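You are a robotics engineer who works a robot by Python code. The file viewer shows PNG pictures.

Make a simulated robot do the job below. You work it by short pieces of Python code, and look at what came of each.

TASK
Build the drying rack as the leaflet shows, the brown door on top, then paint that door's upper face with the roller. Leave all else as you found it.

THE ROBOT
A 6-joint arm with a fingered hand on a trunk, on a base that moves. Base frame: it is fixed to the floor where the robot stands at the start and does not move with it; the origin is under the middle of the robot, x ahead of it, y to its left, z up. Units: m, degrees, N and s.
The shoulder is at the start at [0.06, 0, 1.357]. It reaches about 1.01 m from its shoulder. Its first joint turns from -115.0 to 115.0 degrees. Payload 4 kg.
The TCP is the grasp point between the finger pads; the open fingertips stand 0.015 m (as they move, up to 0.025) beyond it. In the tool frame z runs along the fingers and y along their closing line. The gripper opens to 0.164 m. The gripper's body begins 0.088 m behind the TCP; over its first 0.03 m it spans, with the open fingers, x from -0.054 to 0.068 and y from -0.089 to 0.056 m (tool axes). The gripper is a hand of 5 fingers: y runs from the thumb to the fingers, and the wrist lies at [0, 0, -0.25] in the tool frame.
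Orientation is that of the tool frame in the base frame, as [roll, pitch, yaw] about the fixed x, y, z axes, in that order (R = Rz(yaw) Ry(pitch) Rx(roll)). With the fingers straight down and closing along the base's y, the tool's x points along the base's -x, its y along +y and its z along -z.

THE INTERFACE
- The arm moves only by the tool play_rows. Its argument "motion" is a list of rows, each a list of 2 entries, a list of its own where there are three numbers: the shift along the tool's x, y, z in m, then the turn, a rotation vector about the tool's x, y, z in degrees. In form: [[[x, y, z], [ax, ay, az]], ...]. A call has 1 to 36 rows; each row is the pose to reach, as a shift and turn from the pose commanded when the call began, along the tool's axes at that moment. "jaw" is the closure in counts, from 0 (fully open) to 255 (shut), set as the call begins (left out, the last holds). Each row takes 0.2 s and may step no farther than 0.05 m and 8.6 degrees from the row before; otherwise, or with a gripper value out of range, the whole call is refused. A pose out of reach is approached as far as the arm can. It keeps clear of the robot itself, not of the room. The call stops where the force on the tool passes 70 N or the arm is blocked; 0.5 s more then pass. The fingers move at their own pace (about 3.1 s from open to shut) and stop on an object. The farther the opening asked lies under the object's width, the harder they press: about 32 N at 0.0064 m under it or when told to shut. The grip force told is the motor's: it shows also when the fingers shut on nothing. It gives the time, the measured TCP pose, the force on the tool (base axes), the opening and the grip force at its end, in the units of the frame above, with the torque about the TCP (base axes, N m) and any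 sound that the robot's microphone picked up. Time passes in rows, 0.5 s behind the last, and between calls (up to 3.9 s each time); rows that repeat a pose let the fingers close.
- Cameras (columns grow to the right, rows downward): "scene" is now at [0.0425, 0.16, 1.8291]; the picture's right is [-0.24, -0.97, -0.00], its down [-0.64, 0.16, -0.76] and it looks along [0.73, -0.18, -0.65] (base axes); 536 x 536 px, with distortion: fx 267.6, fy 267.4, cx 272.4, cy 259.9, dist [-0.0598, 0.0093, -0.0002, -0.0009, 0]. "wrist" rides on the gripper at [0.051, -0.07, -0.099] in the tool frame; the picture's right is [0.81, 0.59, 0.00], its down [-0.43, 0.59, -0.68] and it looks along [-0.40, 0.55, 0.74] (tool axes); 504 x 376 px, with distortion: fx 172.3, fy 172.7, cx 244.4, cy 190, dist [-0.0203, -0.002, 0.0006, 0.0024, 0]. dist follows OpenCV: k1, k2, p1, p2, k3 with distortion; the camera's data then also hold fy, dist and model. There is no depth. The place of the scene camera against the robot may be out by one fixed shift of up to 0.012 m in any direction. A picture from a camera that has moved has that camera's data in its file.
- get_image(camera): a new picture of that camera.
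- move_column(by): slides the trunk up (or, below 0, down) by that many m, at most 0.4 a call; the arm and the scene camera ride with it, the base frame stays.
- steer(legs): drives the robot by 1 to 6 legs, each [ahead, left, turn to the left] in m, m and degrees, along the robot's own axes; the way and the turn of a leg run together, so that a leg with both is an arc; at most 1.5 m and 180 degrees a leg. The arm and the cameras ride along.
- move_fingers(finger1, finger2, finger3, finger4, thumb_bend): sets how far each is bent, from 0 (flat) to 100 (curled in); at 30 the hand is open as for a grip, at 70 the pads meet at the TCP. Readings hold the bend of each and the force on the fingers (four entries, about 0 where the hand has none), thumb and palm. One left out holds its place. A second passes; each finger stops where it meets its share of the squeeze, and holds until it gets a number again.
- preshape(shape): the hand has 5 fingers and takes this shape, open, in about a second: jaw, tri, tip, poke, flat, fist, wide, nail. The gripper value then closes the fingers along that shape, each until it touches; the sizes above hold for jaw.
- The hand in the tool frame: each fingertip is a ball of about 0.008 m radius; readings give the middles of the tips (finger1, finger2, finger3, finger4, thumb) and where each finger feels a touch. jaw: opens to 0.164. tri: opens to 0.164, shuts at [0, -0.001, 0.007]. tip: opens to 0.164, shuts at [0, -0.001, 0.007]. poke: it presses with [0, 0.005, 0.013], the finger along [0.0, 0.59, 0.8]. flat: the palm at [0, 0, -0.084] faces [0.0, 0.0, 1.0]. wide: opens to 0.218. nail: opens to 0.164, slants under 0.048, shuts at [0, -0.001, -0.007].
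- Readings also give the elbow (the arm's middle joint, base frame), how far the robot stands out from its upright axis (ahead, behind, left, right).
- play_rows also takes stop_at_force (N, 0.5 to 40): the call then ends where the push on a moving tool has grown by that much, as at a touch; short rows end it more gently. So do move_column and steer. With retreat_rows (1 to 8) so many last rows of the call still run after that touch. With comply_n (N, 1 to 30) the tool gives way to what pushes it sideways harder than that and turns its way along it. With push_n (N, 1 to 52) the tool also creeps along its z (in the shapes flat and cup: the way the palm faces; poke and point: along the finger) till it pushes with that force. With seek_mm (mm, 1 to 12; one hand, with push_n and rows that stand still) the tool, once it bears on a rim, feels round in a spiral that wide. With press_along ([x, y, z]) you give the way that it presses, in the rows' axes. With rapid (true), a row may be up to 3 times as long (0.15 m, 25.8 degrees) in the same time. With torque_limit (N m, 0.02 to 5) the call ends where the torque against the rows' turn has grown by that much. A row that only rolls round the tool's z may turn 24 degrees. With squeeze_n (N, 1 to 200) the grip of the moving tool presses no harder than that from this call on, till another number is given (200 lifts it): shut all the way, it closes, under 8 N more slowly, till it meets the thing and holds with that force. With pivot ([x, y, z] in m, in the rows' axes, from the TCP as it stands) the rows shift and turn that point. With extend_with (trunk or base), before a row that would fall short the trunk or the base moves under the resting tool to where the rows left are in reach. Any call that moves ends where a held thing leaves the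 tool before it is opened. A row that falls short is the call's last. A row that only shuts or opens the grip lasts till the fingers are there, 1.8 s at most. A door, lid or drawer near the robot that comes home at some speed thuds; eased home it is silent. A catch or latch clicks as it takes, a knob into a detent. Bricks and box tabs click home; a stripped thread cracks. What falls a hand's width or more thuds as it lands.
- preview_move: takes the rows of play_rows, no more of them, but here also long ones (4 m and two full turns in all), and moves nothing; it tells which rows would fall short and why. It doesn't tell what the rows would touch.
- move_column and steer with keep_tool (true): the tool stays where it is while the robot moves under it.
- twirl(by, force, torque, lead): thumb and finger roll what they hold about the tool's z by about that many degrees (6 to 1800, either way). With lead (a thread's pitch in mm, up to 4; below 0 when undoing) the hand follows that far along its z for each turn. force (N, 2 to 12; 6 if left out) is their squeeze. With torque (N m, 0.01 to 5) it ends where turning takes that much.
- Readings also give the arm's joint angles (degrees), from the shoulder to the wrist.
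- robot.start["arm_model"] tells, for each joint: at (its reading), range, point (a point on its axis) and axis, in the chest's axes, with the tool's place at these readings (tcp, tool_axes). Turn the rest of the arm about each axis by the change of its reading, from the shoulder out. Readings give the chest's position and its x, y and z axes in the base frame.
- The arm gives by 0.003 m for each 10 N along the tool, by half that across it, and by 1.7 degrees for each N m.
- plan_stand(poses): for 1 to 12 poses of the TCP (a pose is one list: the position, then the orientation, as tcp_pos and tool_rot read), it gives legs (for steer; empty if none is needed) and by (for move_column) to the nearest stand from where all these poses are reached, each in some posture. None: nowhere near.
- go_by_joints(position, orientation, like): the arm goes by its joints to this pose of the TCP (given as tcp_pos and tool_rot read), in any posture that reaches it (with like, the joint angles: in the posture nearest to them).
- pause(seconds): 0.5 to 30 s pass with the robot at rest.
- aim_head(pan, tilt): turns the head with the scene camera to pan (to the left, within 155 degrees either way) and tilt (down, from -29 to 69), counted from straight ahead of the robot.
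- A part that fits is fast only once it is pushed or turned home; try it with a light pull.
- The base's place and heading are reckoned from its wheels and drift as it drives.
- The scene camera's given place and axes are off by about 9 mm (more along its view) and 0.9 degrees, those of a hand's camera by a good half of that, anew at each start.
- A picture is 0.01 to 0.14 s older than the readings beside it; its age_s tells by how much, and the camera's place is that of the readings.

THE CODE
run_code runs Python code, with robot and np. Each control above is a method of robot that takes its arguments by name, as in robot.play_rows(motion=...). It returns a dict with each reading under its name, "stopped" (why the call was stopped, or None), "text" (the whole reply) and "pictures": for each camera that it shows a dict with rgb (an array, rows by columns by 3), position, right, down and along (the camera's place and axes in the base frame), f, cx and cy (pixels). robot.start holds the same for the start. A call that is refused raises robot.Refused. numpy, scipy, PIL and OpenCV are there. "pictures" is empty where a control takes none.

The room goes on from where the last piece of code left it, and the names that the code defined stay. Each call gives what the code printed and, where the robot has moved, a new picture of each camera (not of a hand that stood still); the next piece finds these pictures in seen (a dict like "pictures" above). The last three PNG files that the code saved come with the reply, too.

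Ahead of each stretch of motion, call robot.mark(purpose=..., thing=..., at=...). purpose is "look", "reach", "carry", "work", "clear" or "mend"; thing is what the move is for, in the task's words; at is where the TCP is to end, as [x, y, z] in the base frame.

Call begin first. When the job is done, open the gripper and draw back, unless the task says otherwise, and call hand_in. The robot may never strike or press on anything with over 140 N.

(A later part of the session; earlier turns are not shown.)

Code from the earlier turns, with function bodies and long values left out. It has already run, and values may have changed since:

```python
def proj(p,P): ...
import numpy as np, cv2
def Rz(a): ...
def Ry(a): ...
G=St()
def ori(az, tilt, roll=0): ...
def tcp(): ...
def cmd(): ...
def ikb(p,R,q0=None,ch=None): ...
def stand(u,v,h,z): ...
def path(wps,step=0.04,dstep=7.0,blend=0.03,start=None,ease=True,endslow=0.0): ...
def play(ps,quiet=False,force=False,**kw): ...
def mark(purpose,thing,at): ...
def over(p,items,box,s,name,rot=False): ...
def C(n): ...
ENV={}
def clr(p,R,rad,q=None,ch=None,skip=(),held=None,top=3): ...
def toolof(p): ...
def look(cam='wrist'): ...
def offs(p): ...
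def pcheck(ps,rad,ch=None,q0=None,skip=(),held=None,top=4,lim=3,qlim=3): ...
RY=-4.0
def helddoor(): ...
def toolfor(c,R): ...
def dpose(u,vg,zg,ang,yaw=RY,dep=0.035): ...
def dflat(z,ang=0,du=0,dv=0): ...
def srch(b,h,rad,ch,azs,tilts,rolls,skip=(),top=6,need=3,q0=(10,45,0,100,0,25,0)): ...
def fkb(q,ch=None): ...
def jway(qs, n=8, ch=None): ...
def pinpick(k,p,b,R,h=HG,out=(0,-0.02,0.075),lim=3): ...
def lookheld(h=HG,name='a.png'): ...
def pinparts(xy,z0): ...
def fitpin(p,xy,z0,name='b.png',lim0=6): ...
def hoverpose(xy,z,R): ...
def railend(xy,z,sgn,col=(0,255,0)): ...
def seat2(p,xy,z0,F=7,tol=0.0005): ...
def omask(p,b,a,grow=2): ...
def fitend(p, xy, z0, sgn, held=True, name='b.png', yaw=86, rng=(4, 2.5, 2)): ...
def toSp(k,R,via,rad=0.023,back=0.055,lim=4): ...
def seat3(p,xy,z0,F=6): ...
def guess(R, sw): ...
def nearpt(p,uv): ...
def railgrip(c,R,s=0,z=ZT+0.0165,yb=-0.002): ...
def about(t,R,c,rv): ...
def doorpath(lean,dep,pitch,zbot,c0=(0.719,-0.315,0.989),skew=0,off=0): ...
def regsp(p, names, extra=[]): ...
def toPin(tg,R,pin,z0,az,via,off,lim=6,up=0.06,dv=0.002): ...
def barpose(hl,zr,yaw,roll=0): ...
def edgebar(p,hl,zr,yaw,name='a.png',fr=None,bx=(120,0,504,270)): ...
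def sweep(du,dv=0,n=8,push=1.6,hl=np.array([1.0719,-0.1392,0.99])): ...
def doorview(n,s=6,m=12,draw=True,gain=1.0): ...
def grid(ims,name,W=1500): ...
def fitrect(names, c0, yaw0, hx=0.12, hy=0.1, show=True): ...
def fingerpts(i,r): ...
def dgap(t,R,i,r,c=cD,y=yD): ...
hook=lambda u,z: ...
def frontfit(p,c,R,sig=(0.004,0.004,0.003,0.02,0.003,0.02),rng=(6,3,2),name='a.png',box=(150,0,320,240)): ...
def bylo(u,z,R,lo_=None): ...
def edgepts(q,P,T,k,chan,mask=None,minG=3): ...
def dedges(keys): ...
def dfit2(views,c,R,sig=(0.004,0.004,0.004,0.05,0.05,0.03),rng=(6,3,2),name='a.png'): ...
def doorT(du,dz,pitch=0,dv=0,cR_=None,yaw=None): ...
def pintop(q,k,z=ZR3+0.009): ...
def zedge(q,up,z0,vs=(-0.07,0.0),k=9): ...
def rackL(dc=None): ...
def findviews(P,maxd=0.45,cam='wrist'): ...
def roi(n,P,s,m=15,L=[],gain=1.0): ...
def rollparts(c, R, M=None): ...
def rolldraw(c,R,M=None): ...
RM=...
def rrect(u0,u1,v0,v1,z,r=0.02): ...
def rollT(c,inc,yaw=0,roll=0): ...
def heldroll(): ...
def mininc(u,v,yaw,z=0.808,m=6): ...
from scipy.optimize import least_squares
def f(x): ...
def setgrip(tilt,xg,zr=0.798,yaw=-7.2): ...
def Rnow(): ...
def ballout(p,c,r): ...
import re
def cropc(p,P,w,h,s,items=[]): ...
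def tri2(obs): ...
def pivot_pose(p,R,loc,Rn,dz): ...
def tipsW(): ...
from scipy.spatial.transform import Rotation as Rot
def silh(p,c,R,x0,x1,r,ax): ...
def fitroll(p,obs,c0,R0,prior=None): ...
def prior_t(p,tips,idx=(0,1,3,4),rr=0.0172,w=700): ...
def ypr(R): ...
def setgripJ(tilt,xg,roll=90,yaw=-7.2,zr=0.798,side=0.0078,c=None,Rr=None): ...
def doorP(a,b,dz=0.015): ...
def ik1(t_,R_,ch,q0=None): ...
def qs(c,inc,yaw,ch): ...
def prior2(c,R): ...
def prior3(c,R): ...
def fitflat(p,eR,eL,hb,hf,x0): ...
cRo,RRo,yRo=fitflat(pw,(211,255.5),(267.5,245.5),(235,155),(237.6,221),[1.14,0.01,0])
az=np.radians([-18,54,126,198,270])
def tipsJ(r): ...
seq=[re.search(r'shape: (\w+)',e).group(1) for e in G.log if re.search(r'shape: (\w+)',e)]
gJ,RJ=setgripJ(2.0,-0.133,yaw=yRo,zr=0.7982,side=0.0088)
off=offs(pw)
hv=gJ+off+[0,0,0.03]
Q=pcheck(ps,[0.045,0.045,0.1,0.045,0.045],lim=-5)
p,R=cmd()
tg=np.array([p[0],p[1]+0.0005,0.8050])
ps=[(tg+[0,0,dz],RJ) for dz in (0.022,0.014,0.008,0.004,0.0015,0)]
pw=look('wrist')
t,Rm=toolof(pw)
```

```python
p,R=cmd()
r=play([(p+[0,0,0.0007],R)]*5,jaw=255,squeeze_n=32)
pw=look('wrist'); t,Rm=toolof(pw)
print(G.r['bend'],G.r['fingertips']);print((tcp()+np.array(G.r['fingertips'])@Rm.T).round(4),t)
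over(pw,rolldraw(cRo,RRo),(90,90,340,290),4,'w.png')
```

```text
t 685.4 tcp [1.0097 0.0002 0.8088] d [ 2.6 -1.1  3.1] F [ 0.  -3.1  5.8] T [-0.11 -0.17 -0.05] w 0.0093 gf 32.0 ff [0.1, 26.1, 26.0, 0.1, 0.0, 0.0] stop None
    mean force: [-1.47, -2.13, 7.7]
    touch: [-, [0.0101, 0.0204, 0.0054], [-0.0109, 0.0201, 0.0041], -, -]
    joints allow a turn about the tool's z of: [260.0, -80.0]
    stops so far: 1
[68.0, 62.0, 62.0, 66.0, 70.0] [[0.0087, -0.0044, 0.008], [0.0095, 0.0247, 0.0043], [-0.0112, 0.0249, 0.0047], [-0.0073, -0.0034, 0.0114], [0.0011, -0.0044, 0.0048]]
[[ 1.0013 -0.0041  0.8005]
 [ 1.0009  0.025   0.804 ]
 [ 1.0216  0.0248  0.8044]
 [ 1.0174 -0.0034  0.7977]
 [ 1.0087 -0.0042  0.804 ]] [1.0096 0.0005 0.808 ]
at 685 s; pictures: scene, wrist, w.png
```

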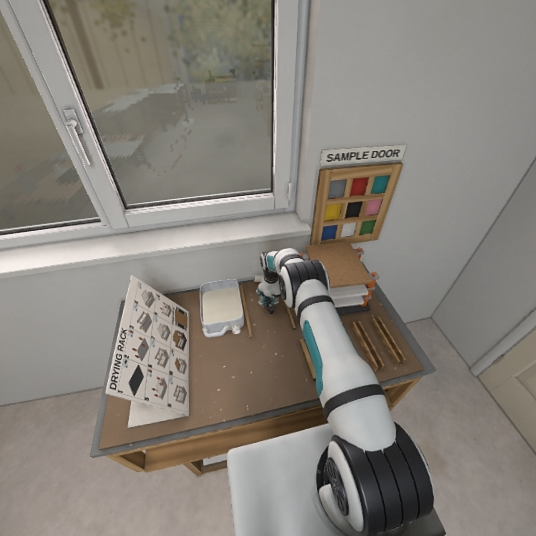

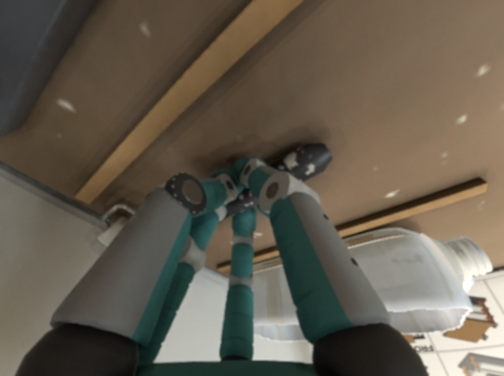

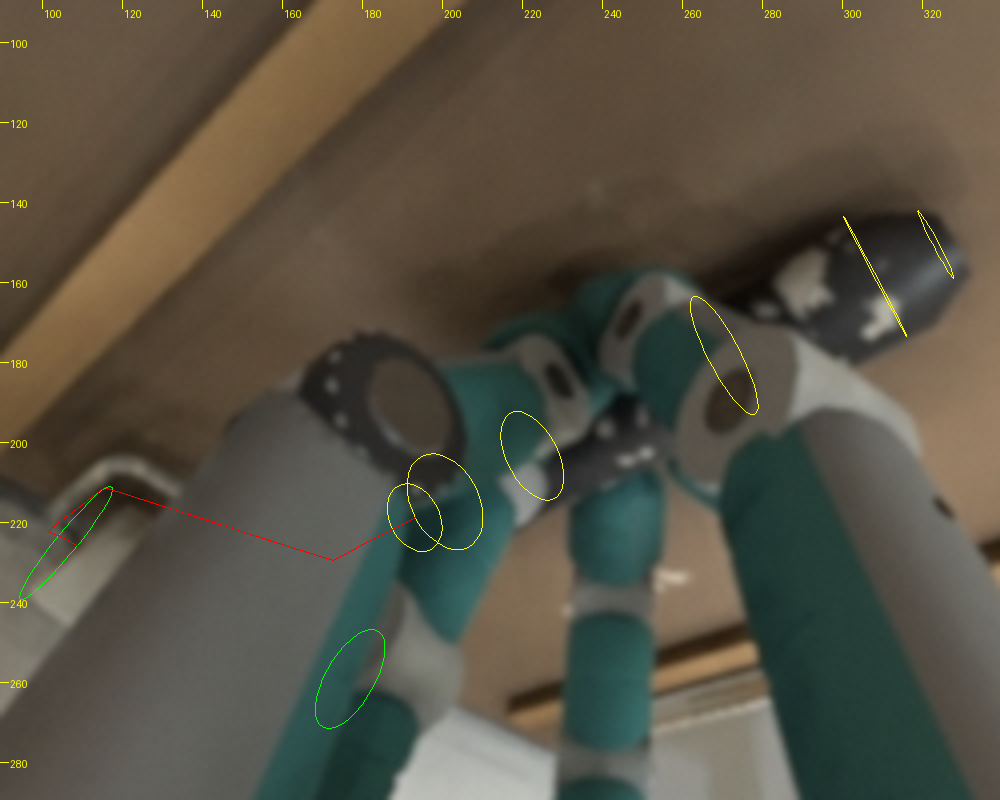

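```python
p,R=cmd()
mark('carry','roller',p+[0,0,0.025])
r=play([(p+[0,0,dz],R) for dz in (0.005,0.011,0.018,0.025,0.025,0.025)])
pw=look('wrist'); t,Rm=toolof(pw); sc=look('scene')
print(G.r['bend'],G.r['fingertips']);print((tcp()+np.array(G.r['fingertips'])@Rm.T).round(4),t)
over(pw,rolldraw(t+Rm@G.rc,Rm@G.rR),(70,110,340,300),4,'w.png')
over(sc,rolldraw(t+Rm@G.rc,Rm@G.rR),(235,250,305,325),12,'s.png')
```

```text
t 687.1 tcp [1.0075 0.0028 0.8285] d [ 0.4  1.6 -2.2] F [-0.2  1.1 -0.5] T [ 0.    0.03 -0.01] w 0.0095 gf 32.2 ff [0.0, 28.2, 27.9, 0.0, 0.0, 0.1] stop None
    mean force: [-0.27, -0.04, -0.64]
    touch: [-, [0.0095, 0.0201, 0.0055], [-0.0117, 0.0197, 0.0039], -, -]
    joints allow a turn about the tool's z of: [260.0, -80.0]
    stops so far: 1
[68.0, 62.0, 62.0, 66.0, 71.0] [[0.0087, -0.0044, 0.008], [0.0103, 0.0241, 0.0038], [-0.0105, 0.0238, 0.0039], [-0.0071, -0.0045, 0.0111], [-0.0008, -0.0051, 0.0051]]
[[ 0.999  -0.0014  0.8202]
 [ 0.9977  0.0271  0.8243]
 [ 1.0185  0.0265  0.8249]
 [ 1.0149 -0.0018  0.8177]
 [ 1.0084 -0.0023  0.8234]] [1.0089 0.0014 0.8291]
at 687 s; pictures: scene, wrist, w.png, s.png
```

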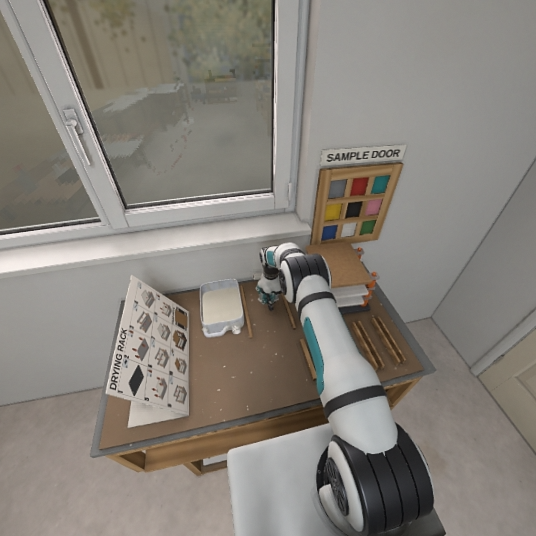

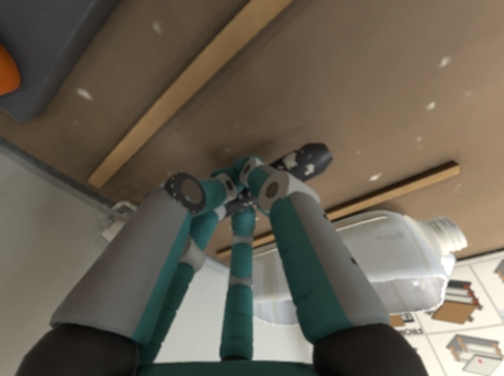

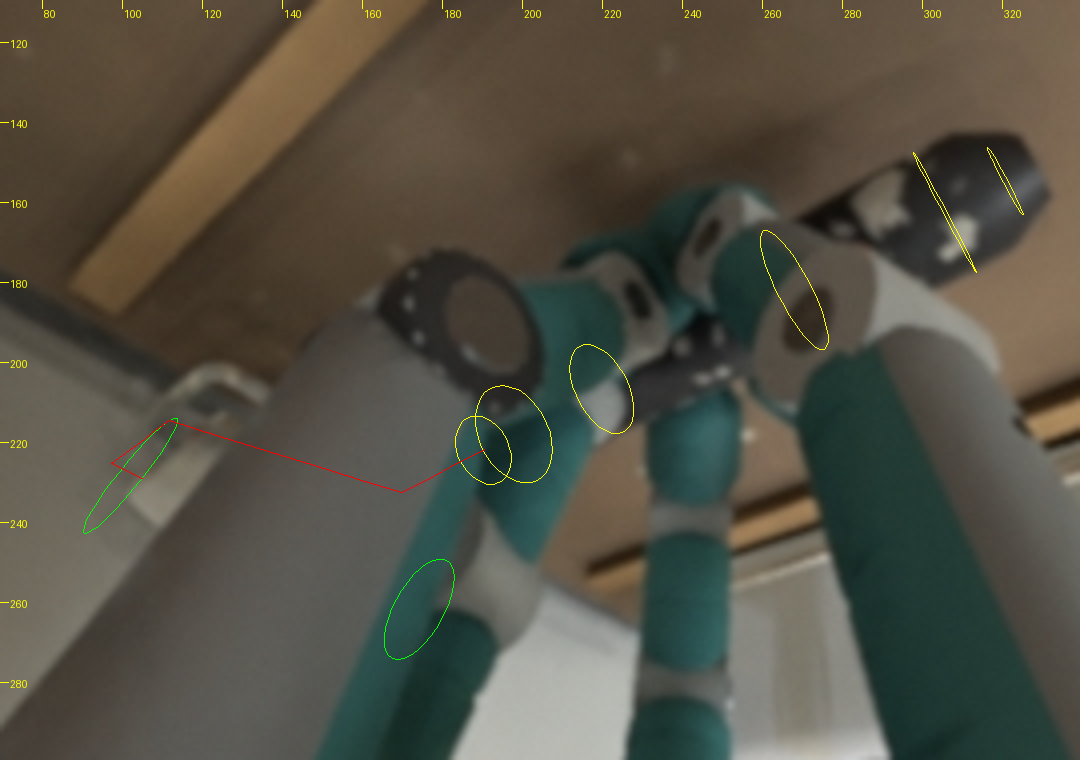

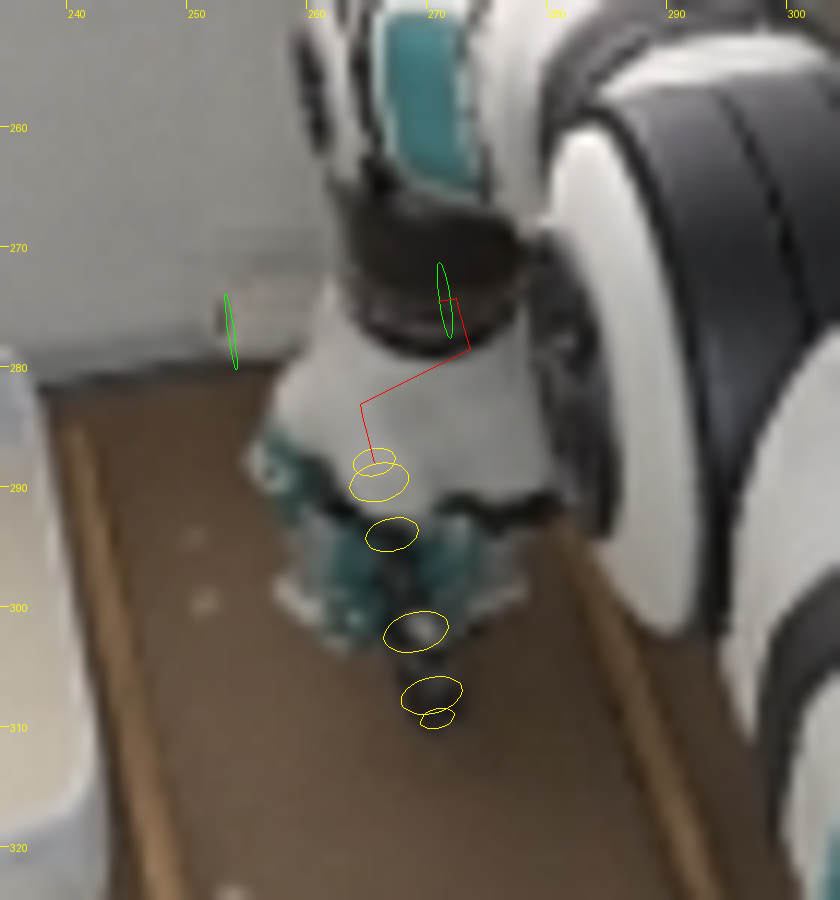

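```python
print({k:(ENV[k][1],ENV[k][2]) for k in ENV if k.startswith('tr')})
def rectl(u0,u1,v0,v1,z,n=8):
    P=[(u0,v0),(u1,v0),(u1,v1),(u0,v1),(u0,v0)]
    return np.concatenate([np.linspace([*a,z],[*b,z],n) for a,b in zip(P[:-1],P[1:])])
TL=[(rectl(0.91,1.12,0.134,0.293,0.864),(255,0,0)),(rectl(0.91,1.12,0.134,0.293,0.804),(0,255,0))]
over(sc,TL,(190,270,260,345),12,'s.png')
over(pw,TL,(230,190,480,340),4,'w.png')
over(C('W226'),TL,(0,0,504,376),2,'w2.png')
```

```text
{'trF': (array([0.8835, 0.2125, 0.8255]), array([0.0285, 0.0875, 0.0405])), 'trB': (array([1.124 , 0.2125, 0.825 ]), array([0.006 , 0.0875, 0.04  ])), 'trR': (array([1.015, 0.128, 0.825]), array([0.115, 0.006, 0.04 ])), 'trL': (array([1.015, 0.296, 0.825]), array([0.115, 0.004, 0.04 ]))}
at 687 s; pictures: s.png, w.png, w2.png
```

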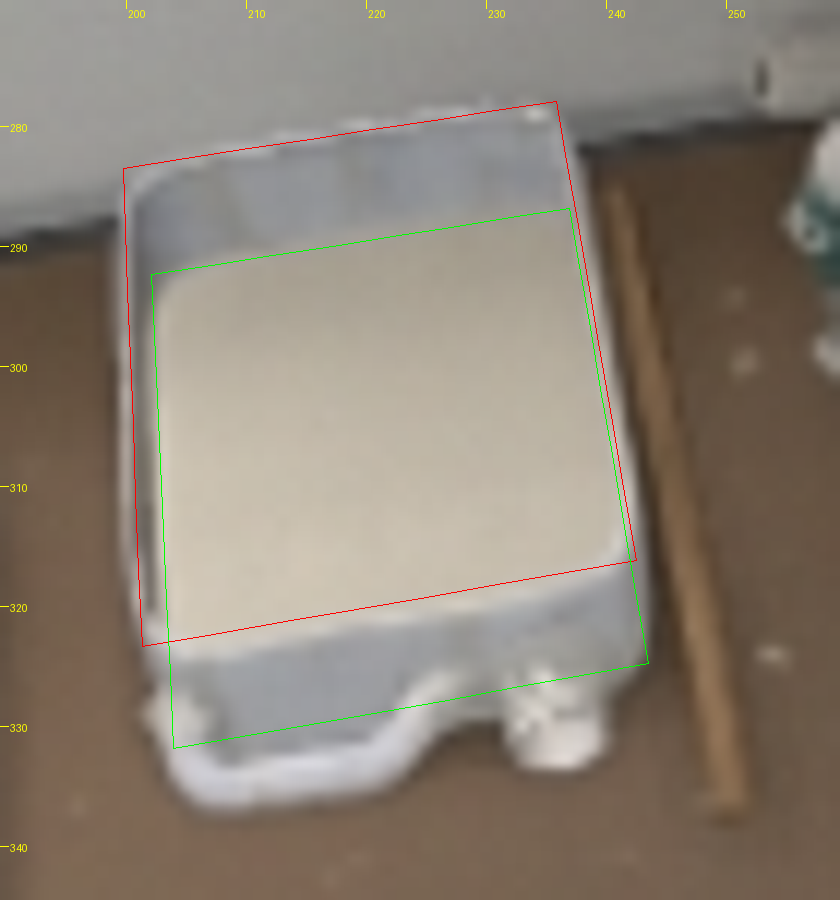

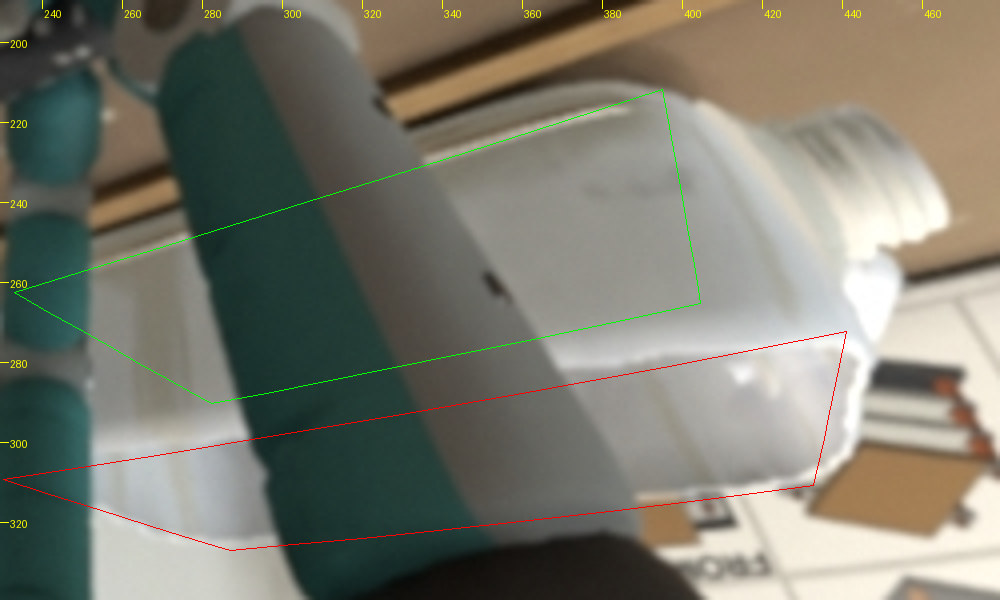

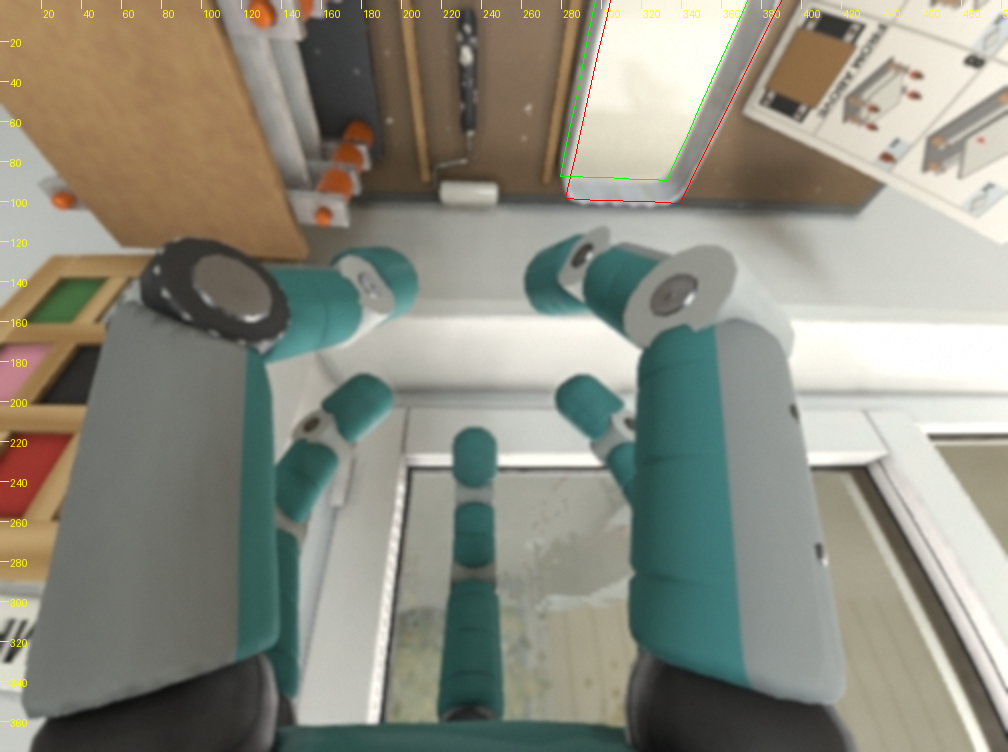

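```python
RM['wire']=[(-0.075,0,0),(-0.046,0,0),(-0.027,-0.053,0),(0,-0.053,0),(0,-0.04,0)]
over(pw,[],(85,185,150,255),12,'w2.png')
over(sc,[],(245,262,285,318),16,'s.png')
G.rc=np.array([-0.131,0.0105,0.008]); 
for v in (0,-0.08,-0.11,-0.14):
  for z in (1.22,1.27,1.32,1.37):
    ch=stand(0.248,v,0,z)
    print(v,z,'door',[qs(doorP(0.118,-0.062),inc,RY,ch) for inc in (4,8,12)],
      'tray',[qs(c,inc,yw,ch) for c,inc,yw in (((0.99,0.16,0.808),50,-90),((0.99,0.22,0.808),50,-90))])
```

```text
0 1.22 door ['X11449', 'X29282', 'X47771'] tray ['61/62/-31', '59/59/-28']
0 1.27 door ['X4560', 'X21440', 'X39155'] tray ['57/61/-33', '54/58/-30']
0 1.32 door ['X1367', 'X16885', 'X33533'] tray ['50/61/-34', '47/58/-30']
0 1.37 door ['X2909', 'X16385', 'X31503'] tray ['40/61/-33', '36/59/-29']
-0.08 1.22 door ['44/77/-106', 'X12496', 'X32067'] tray ['57/58/-26', '52/56/-21']
-0.08 1.27 door ['45/73/-106', 'X3262', 'X22169'] tray ['53/58/-28', '46/56/-23']
-0.08 1.32 door ['45/69/-106', '34/79/-105', 'X15121'] tray ['45/57/-29', '38/56/-23']
-0.08 1.37 door ['43/66/-106', '31/76/-105', 'X11467'] tray ['34/58/-27', '20/58/-18']
-0.11 1.22 door ['49/75/-104', 'X7468', 'X27360'] tray ['55/57/-24', '48/56/-18']
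-0.11 1.27 door ['50/71/-104', '41/79/-103', 'X17072'] tray ['50/57/-26', '42/55/-19']
-0.11 1.32 door ['50/67/-104', '41/76/-103', 'X9596'] tray ['42/57/-26', '32/56/-18']
-0.11 1.37 door ['48/64/-104', '38/73/-103', 'X5458'] tray ['29/58/-23', 'X4524']
-0.14 1.22 door ['53/73/-101', 'X3094', 'X23260'] tray ['52/56/-21', '43/55/-15']
-0.14 1.27 door ['54/69/-101', '46/77/-101', 'X12630'] tray ['46/56/-23', '36/55/-15']
-0.14 1.32 door ['54/65/-101', '45/73/-101', 'X4784'] tray ['38/56/-23', '22/57/-12']
-0.14 1.37 door ['52/62/-101', '43/70/-101', 'X226'] tray ['20/58/-18', 'X11874']
at 687 s; pictures: w2.png, s.png
```

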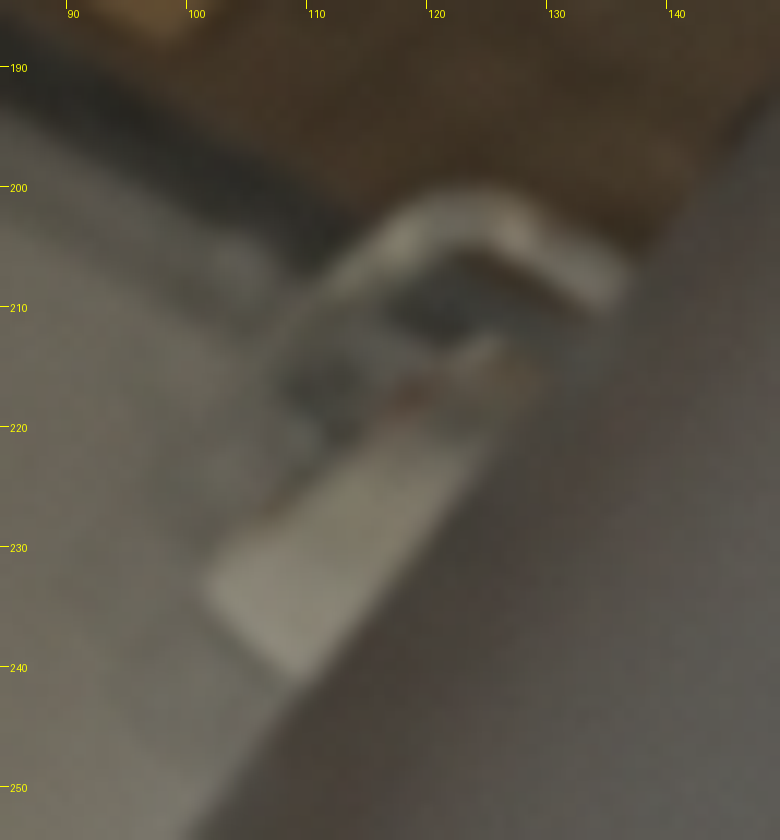

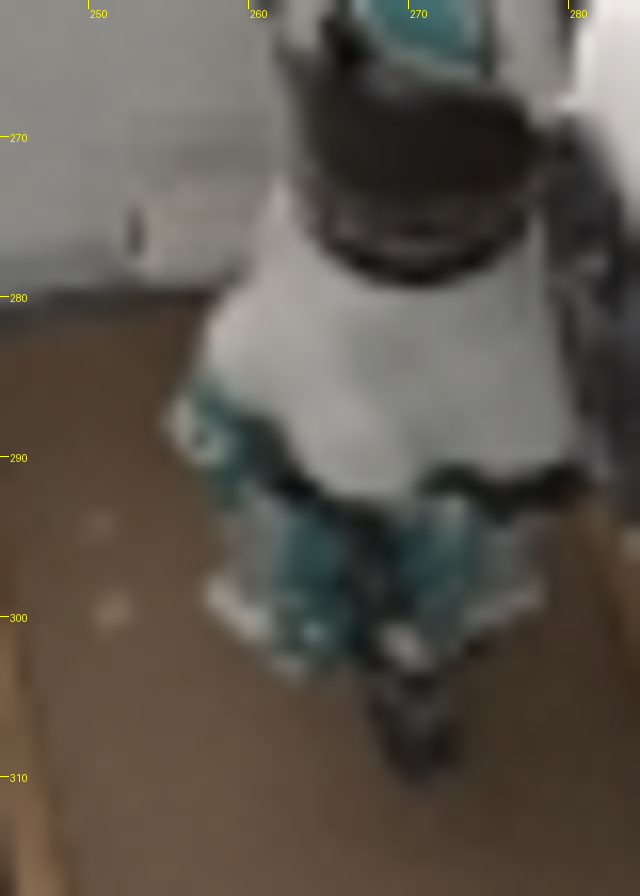

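```python
def fitroll2(obs,c0,R0,prior=None):
    def pose(x): return c0+x[:3],Rot.from_rotvec(np.radians(x[3:])).as_matrix()@R0
    def f(x):
        c,R=pose(x); res=[]
        for p,P,uv,w in obs: res+=list((proj(p,(c+R@np.array(P,float))[None])[0]-uv)*w)
        if prior: res+=list(prior(c,R))
        return np.array(res)
    s=least_squares(f,np.zeros(6),x_scale=[.001]*3+[1]*3); c,R=pose(s.x); return c,R,s.fun
def prG(c,R):
    a=Rm.T@(c+R@[-0.131,0,0]-t); return [(a[1]-0.0098)*1000,(a[2]-0.0052)*700]
obs=[(pw,[0,-0.0425,0],(112.5,222),.7),(pw,[-0.027,-0.053,0],(123,202.5),.3),(pw,[-0.193,0,0],(328,150.5),.7),(sc,[0,0.0425,0],(253.2,276),2),(sc,[-0.193,0,0],(270.5,309),1)]
c,Rr,fun=fitroll2(obs,t+Rm@G.rc,Rm@G.rR,prG); print(c,ypr(Rr),fun.round(1)); print(Rm.T@(c-t), ypr((Rm@G.rR).T@Rr))
over(pw,rolldraw(c,Rr),(70,110,340,300),4,'w.png')
```

```text
[1.1375 0.0114 0.8303] [ 0.1 -2.8 15. ] [ 0.7  0.1 -1.3  0.1 -0.1  0.3  0.5 -0.   0.7  1.3  0.  -0.1]
[-0.1285  0.012   0.0031] [ 0.9 -1.1 15.1]
at 687 s; pictures: w.png
```

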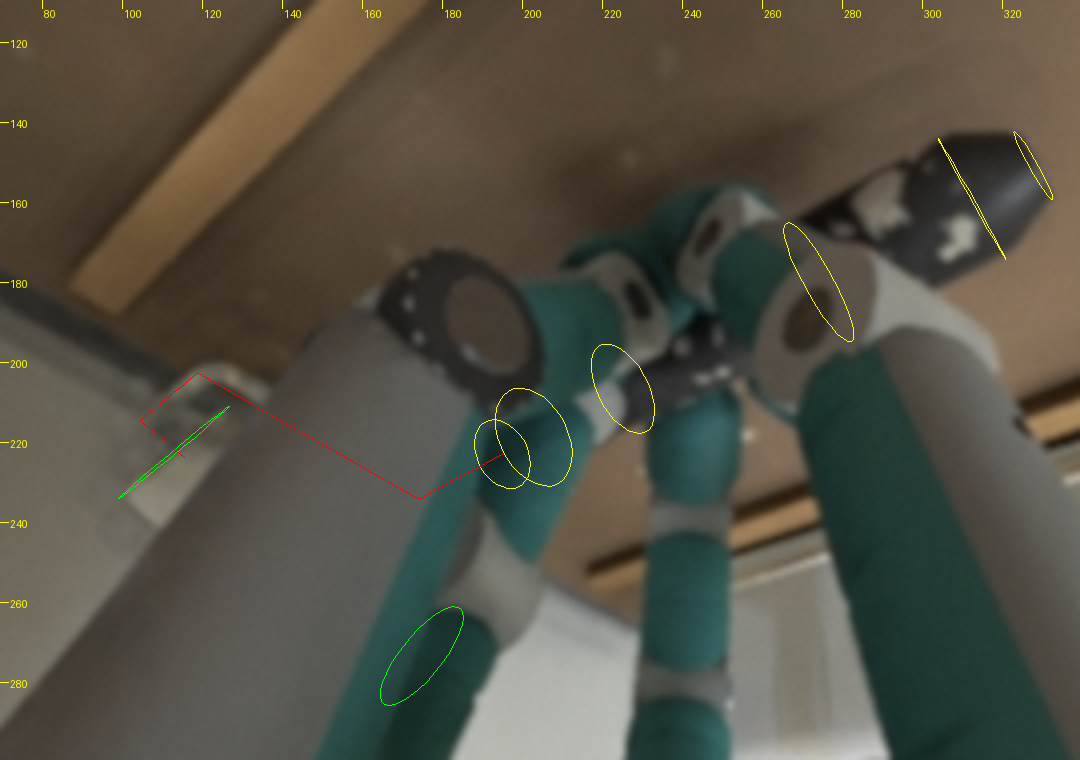

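```python
G.rc=Rm.T@(c-t); G.rR=Rm.T@Rr
for v in (0,-0.05,-0.1):
  for z in (1.2,1.27,1.33):
    ch=stand(0.248,v,0,z)
    print(v,z,'door',[qs(doorP(0.118,-0.062),inc,RY,ch) for inc in (4,8,12)],
      'tray',[qs(c_,inc,yw,ch) for c_,inc,yw in (((0.985,0.16,0.808),45,-90),((0.985,0.21,0.808),50,-90),((0.985,0.16,0.808),45,-105),((0.98,0.2,0.808),50,-105),((0.98,0.2,0.808),50,-120))])
```

```text
0 1.2 door ['34/80/-103', 'X16169', 'X34527'] tray ['X6747', 'X7935', '47/69/-10', '50/68/-14', '63/54/-14']
0 1.27 door ['36/73/-102', 'X5641', 'X22925'] tray ['X8013', 'X10548', '38/68/-11', '42/67/-15', '56/53/-17']
0 1.33 door ['35/69/-100', 'X2111', 'X17869'] tray ['X17055', 'X21466', '20/71/-7', '27/68/-13', '48/53/-18']
-0.05 1.2 door ['44/76/-99', 'X9262', 'X28335'] tray ['X4909', 'X6834', '44/67/-6', '47/66/-11', '60/52/-11']
-0.05 1.27 door ['46/70/-97', '36/79/-99', 'X15379'] tray ['X9168', 'X13684', '34/67/-7', '37/65/-12', '53/51/-14']
-0.05 1.33 door ['45/66/-95', '35/75/-98', 'X8880'] tray ['X21725', 'X27557', 'X2760', '16/68/-6', '44/51/-14']
-0.1 1.2 door ['51/74/-94', 'X4636', 'X24248'] tray ['X6660', 'X10753', '38/66/-2', '41/64/-6', '56/50/-7']
-0.1 1.27 door ['53/68/-92', '44/76/-94', 'X10181'] tray ['X15491', 'X22206', '25/67/-1', '29/64/-6', '49/49/-10']
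-0.1 1.33 door ['52/64/-91', '43/72/-93', 'X2531'] tray ['X28931', 'X36061', 'X9674', 'X7315', '38/49/-9']
at 687 s; pictures: none, as the robot has not moved
```

```python
off=offs(pw); print(off)
radJ=[0.012,0.026,0.026,0.012,0.008]
def RT(c_,inc,yaw,roll=0,o=None):
    t_,R_=rollT(c_,inc,yaw,roll); return t_+(off if o is None else o),R_
W=[RT((1.125,0.02,0.885),2,-6,11),RT((1.085,0.085,0.925),22,-50,6),RT((1.02,0.16,0.925),42,-95,2),RT((0.995,0.185,0.895),48,-110,0)]
ps=path(W,step=0.03,dstep=6,blend=0.04)
Q=pcheck(ps,radJ,held=heldroll(),lim=-50,top=7)
for c_ in ((0.99,0.175,0.808),(1.005,0.218,0.808)):
    t_,R_=RT(c_,48,-110); q,e=ikb(t_,R_,Q[-1]); print(q.round(0),e,clr(t_,R_,radJ,q,None,('table','table2'),heldroll(),top=5))
```

```text
[-0.0018 -0.0001  0.0016]
n 23 maxerr 44.3 qmin [ -8.  71.   0.  30.  -3.  50. -88.] qmax [ 0. 80.  0. 53. 58. 81. -5.] end [ -5.  71.   0.  52.  58.  66. -10.] dq 11
  clear [(18.5, 'sill', 'palm', 12), (26.7, 'railN2', 'cam', 0), (27.8, 'table', 'held', 0), (28.1, 'NL3', 'cam', 0), (29.5, 'railN3', 'cam', 0), (30.8, 'stripR', 'held', 0), (33.1, 'wall', 'wrist', 12)]
Traceback (most recent call last):
  File "code318", line 7, in <module>
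    Q=pcheck(ps,radJ,held=heldroll(),lim=-50,top=7)
  File "code44", line 10, in pcheck
    assert o[0][0]>=lim and E.max()<2 and min(qmargin(q) for q in Q)>=qlim,'path not clear'
           ^^^^^^^^^^^^^^^^^^^^^^^^^^^^^^^^^^^^^^^^^^^^^^^^^^^^^^^^^^^^^^^
AssertionError: path not clear
at 687 s; pictures: none, as the robot has not moved
```

```python
W=[RT((1.10,0.025,0.89),1,-8,12),RT((1.03,0.06,0.935),12,-55,10),RT((0.995,0.13,0.93),33,-100,4),RT((0.995,0.185,0.895),48,-112,0)]
ps=path(W,step=0.03,dstep=6,blend=0.04)
Q=pcheck(ps,radJ,held=heldroll(),lim=-50,top=7)
for c_ in ((0.99,0.177,0.808),(1.005,0.216,0.808)):
    t_,R_=RT(c_,48,-112); q,e=ikb(t_,R_,Q[-1]); print(q.round(0),e,clr(t_,R_,radJ,q,None,('table','table2'),heldroll(),top=5))
```

```text
n 24 maxerr 0.0 qmin [ -9.  65.   0.  46.  -2.  49. -88.] qmax [ 0. 76.  0. 63. 59. 74. -3.] end [ -5.  70.   0.  53.  59.  64. -10.] dq 7
  clear [(25.9, 'railN2', 'cam', 0), (27.2, 'table', 'held', 0), (27.3, 'NL3', 'cam', 0), (30.2, 'railN3', 'cam', 0), (30.4, 'stripR', 'held', 0), (33.8, 'trR', 'held', 21), (36.0, 'wall', 'held', 0)]
[ -4.  81.   0.  47.  60.  62. -14.] 5.710470399118009e-06 [(17.4, 'trR', 'held'), (24.1, 'trF', 'held'), (37.9, 'stripL', 'held'), (41.1, 'trL', 'held'), (44.6, 'apron', 'held')]
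[-7. 86.  0. 36. 59. 63. -7.] 2.3450454531165284e-05 [(11.2, 'trL', 'held'), (39.1, 'trF', 'held'), (44.6, 'apron', 'held'), (49.8, 'sill', 'wrist'), (56.4, 'trR', 'held')]
at 687 s; pictures: none, as the robot has not moved
```

```python
mark('carry','roller',W[-1][0])
r=play(ps)
pw=look('wrist'); t,Rm=toolof(pw); sc=look('scene')
print(G.r['bend'],G.r['fingertips'],t)
over(pw,rolldraw(t+Rm@G.rc,Rm@G.rR)+TL,(0,0,504,376),2,'w.png')
over(sc,rolldraw(t+Rm@G.rc,Rm@G.rR)+TL,(185,255,265,345),11,'s.png')
over(sc,[],(185,255,265,345),11,'s2.png')
```

```text
t 692.7 tcp [1.017  0.2629 0.9962] d [ 1.2  0.3 -1. ] F [ 0.6  0.  -0.3] T [ 0.01 -0.03  0.  ] w 0.0096 gf 32.3 ff [0.0, 29.0, 29.0, 0.0, 0.0, 0.0] stop None
    touch: [-, [0.011, 0.0187, 0.0047], [-0.0112, 0.0191, 0.0044], -, -]
    joints allow a turn about the tool's z of: [180.0, -160.0]
    stops so far: 1
[68.0, 62.0, 62.0, 66.0, 71.0] [[0.0087, -0.0044, 0.008], [0.0122, 0.0238, 0.0054], [-0.0121, 0.0237, 0.0039], [-0.0071, -0.0045, 0.0111], [-0.0008, -0.0051, 0.0051]] [1.0163 0.2622 0.9959]
at 693 s; pictures: scene, wrist, w.png, s.png, s2.png
```

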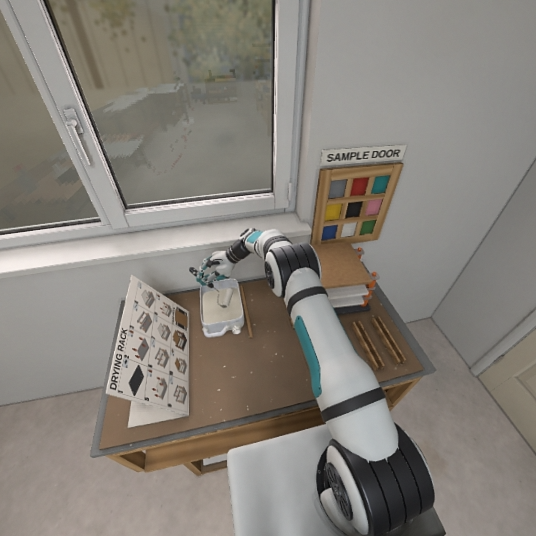

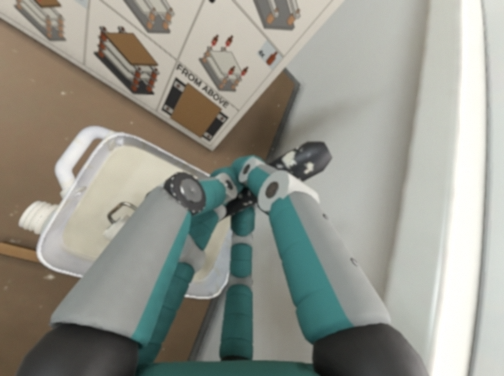

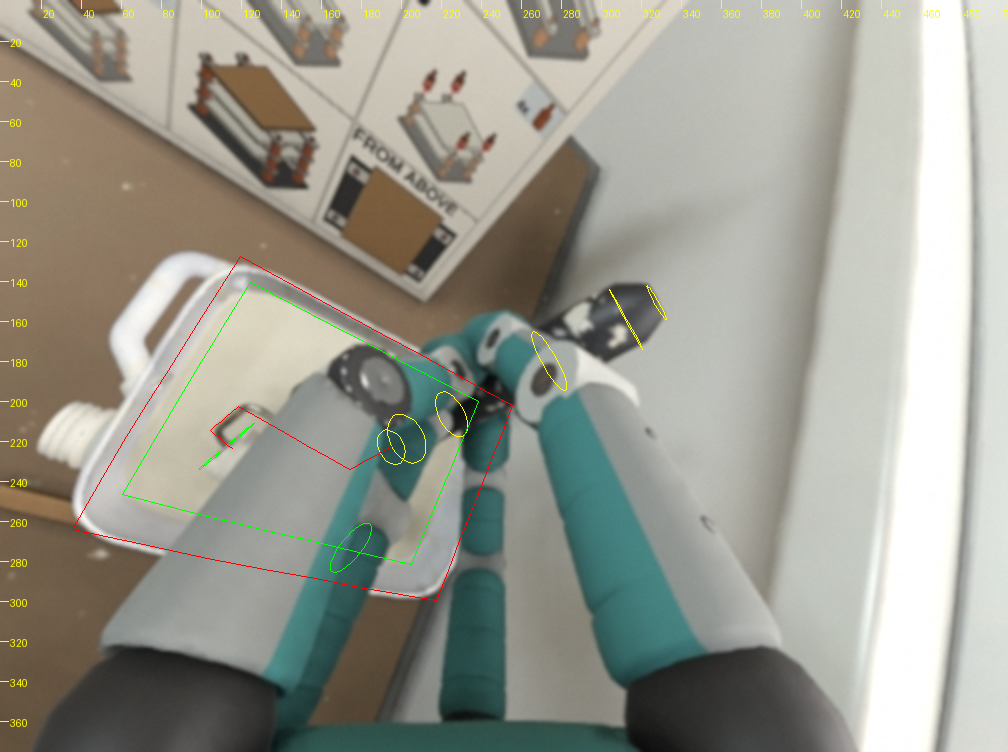

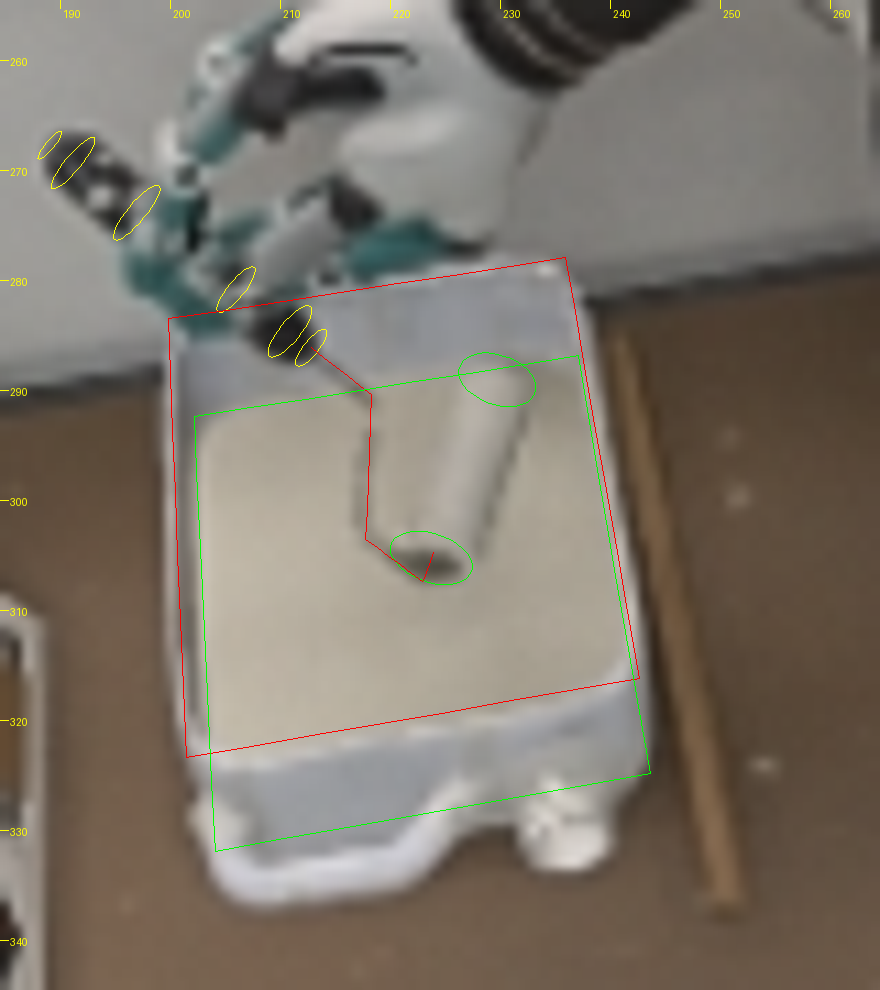

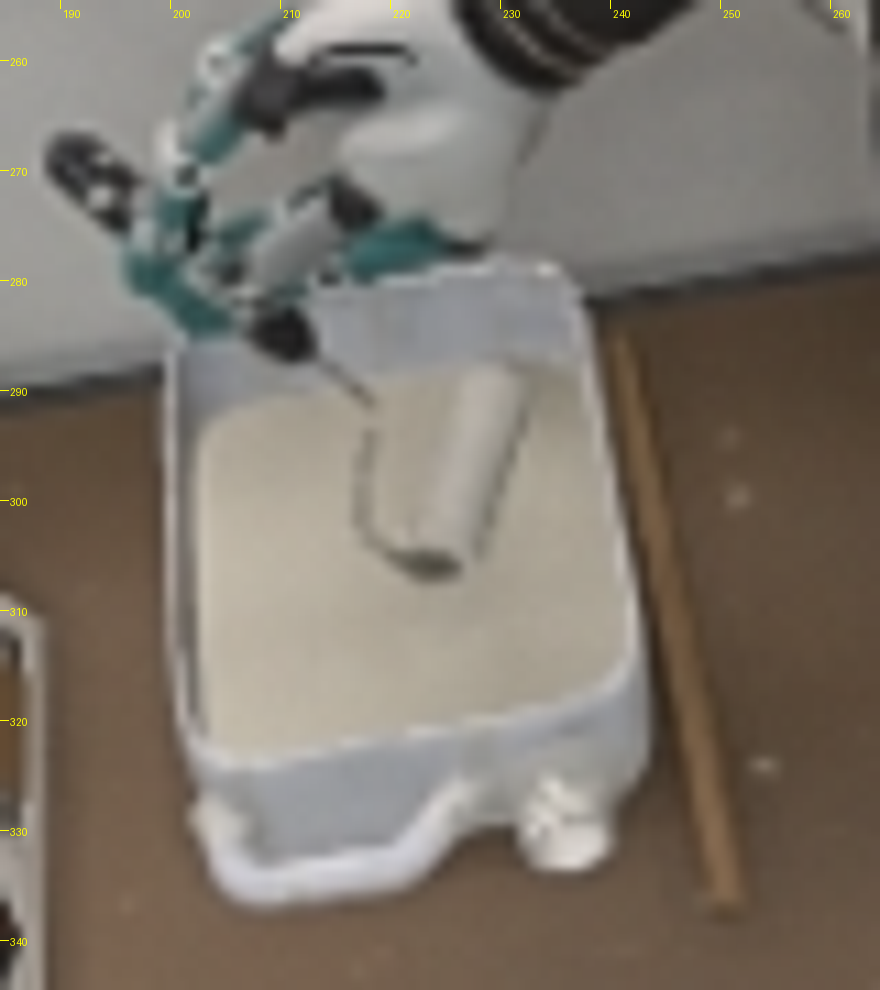

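```python
off=offs(pw); print(off)
a=RT((0.995,0.19,0.822),48,-112); b=RT((0.995,0.19,0.800),48,-112)
mark('work','roller',b[0])
ps=path([a],step=0.025,dstep=6); Q=pcheck(ps,radJ,held=heldroll(),lim=5)
r=play(ps)
ps=path([b],step=0.003,ease=False)
r=play(ps,stop_at_force=2.0)
pw=look('wrist'); t,Rm=toolof(pw); sc=look('scene')
print(G.r['text'][:600]); print('sleeve',t+Rm@G.rc, cmd()[0]-off+cmd()[1]@G.rc)
over(pw,rolldraw(t+Rm@G.rc,Rm@G.rR),(70,150,190,270),8,'w.png')
over(sc,[],(185,265,265,345),11,'s2.png')
```

```text
[-0.0005  0.0004  0.0013]
n 5 maxerr 0.0 qmin [ -5.  71.   0.  45.  59.  63. -11.] qmax [ -5.  80.   0.  53.  60.  64. -10.] end [ -5.  80.   0.  45.  60.  63. -11.] dq 3
  clear [(19.3, 'table', 'held', 4), (27.8, 'trR', 'held', 1), (28.3, 'table2', 'held', 4), (29.9, 'trF', 'held', 2)]
t 694.1 tcp [1.0172 0.2706 0.9246] d [0.1 2.5 0.8] F [ 0.4  0.6 -0.6] T [ 0.01 -0.03 -0.01] w 0.0096 gf 32.3 ff [0.0, 29.2, 28.9, 0.0, 0.0, 0.0] stop None
    touch: [-, [0.0109, 0.0191, 0.0048], [-0.0116, 0.0206, 0.0042], -, -]
    joints allow a turn about the tool's z of: [180.0, -160.0]
    stops so far: 1
t 696.1 tcp [1.0178 0.2677 0.9099] d [ 0.7 -0.4  8.1] F [-0.3  0.8  2. ] T [-0.11  0.06  0.  ] w 0.0097 gf 31.9 ff [0.1, 28.2, 30.3, 0.0, 0.0, 0.0] stop stopped in row 7: the force on the tool changed by as much as was asked; the commanded pose now lies on the row's line, as far along as the tool got
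    touch: [-, [0.0119, 0.0189, 0.0051], [-0.0126, 0.0203, 0.0044], -, -]
    joints allow a turn about the tool's z of: [180.0, -160.0]
    stops so far: 1
    stopped in row 7: the force on the tool changed by as much as was asked; the commanded pose now lies on the row's line, as far along as the tool got
t: 696.1
tcp_pos: [0.9721, 0.4031, 0.9099]
tool_rot: [-163.4, -47.9, 72.6]
force: [-0.4, 0.8, 2.0]
ft_torque: [-0.12, 0.05, 0.0]
grip_width: 0.0097
grip_force: 31.9
shape: jaw
bend: [68.0, 62.0, 62.0, 66.0, 71.0]
finger forces: [0.1, 28.2, 30.3, 0.0, 0.0, 0.0]
fingertips: [[0.0088, -0.0061, 0.0077], [0.0122, 0.0238, 0.0054], [-0.0121, 0.0237, 0.0039], [-0.0071, -0.0045, 0.0111], [-0.0008, -0.0051, 0.0051]]
touch: [-, [0.0119, 0.0189, 0.0051], [-0.0126, 0.0203, 0.0044], -, -]
joint angles: [-5.4, 82.1, 0.0, 44.0, 59.2, 62.2, -11.0]
elbow: [0.6456, 0.1345, 1.2784]
joints allow a turn about the t
sleeve [0.995  0.1888 0.8091] [0.9948 0.1887 0.809 ]
at 696 s; pictures: scene, wrist, w.png, s2.png
```

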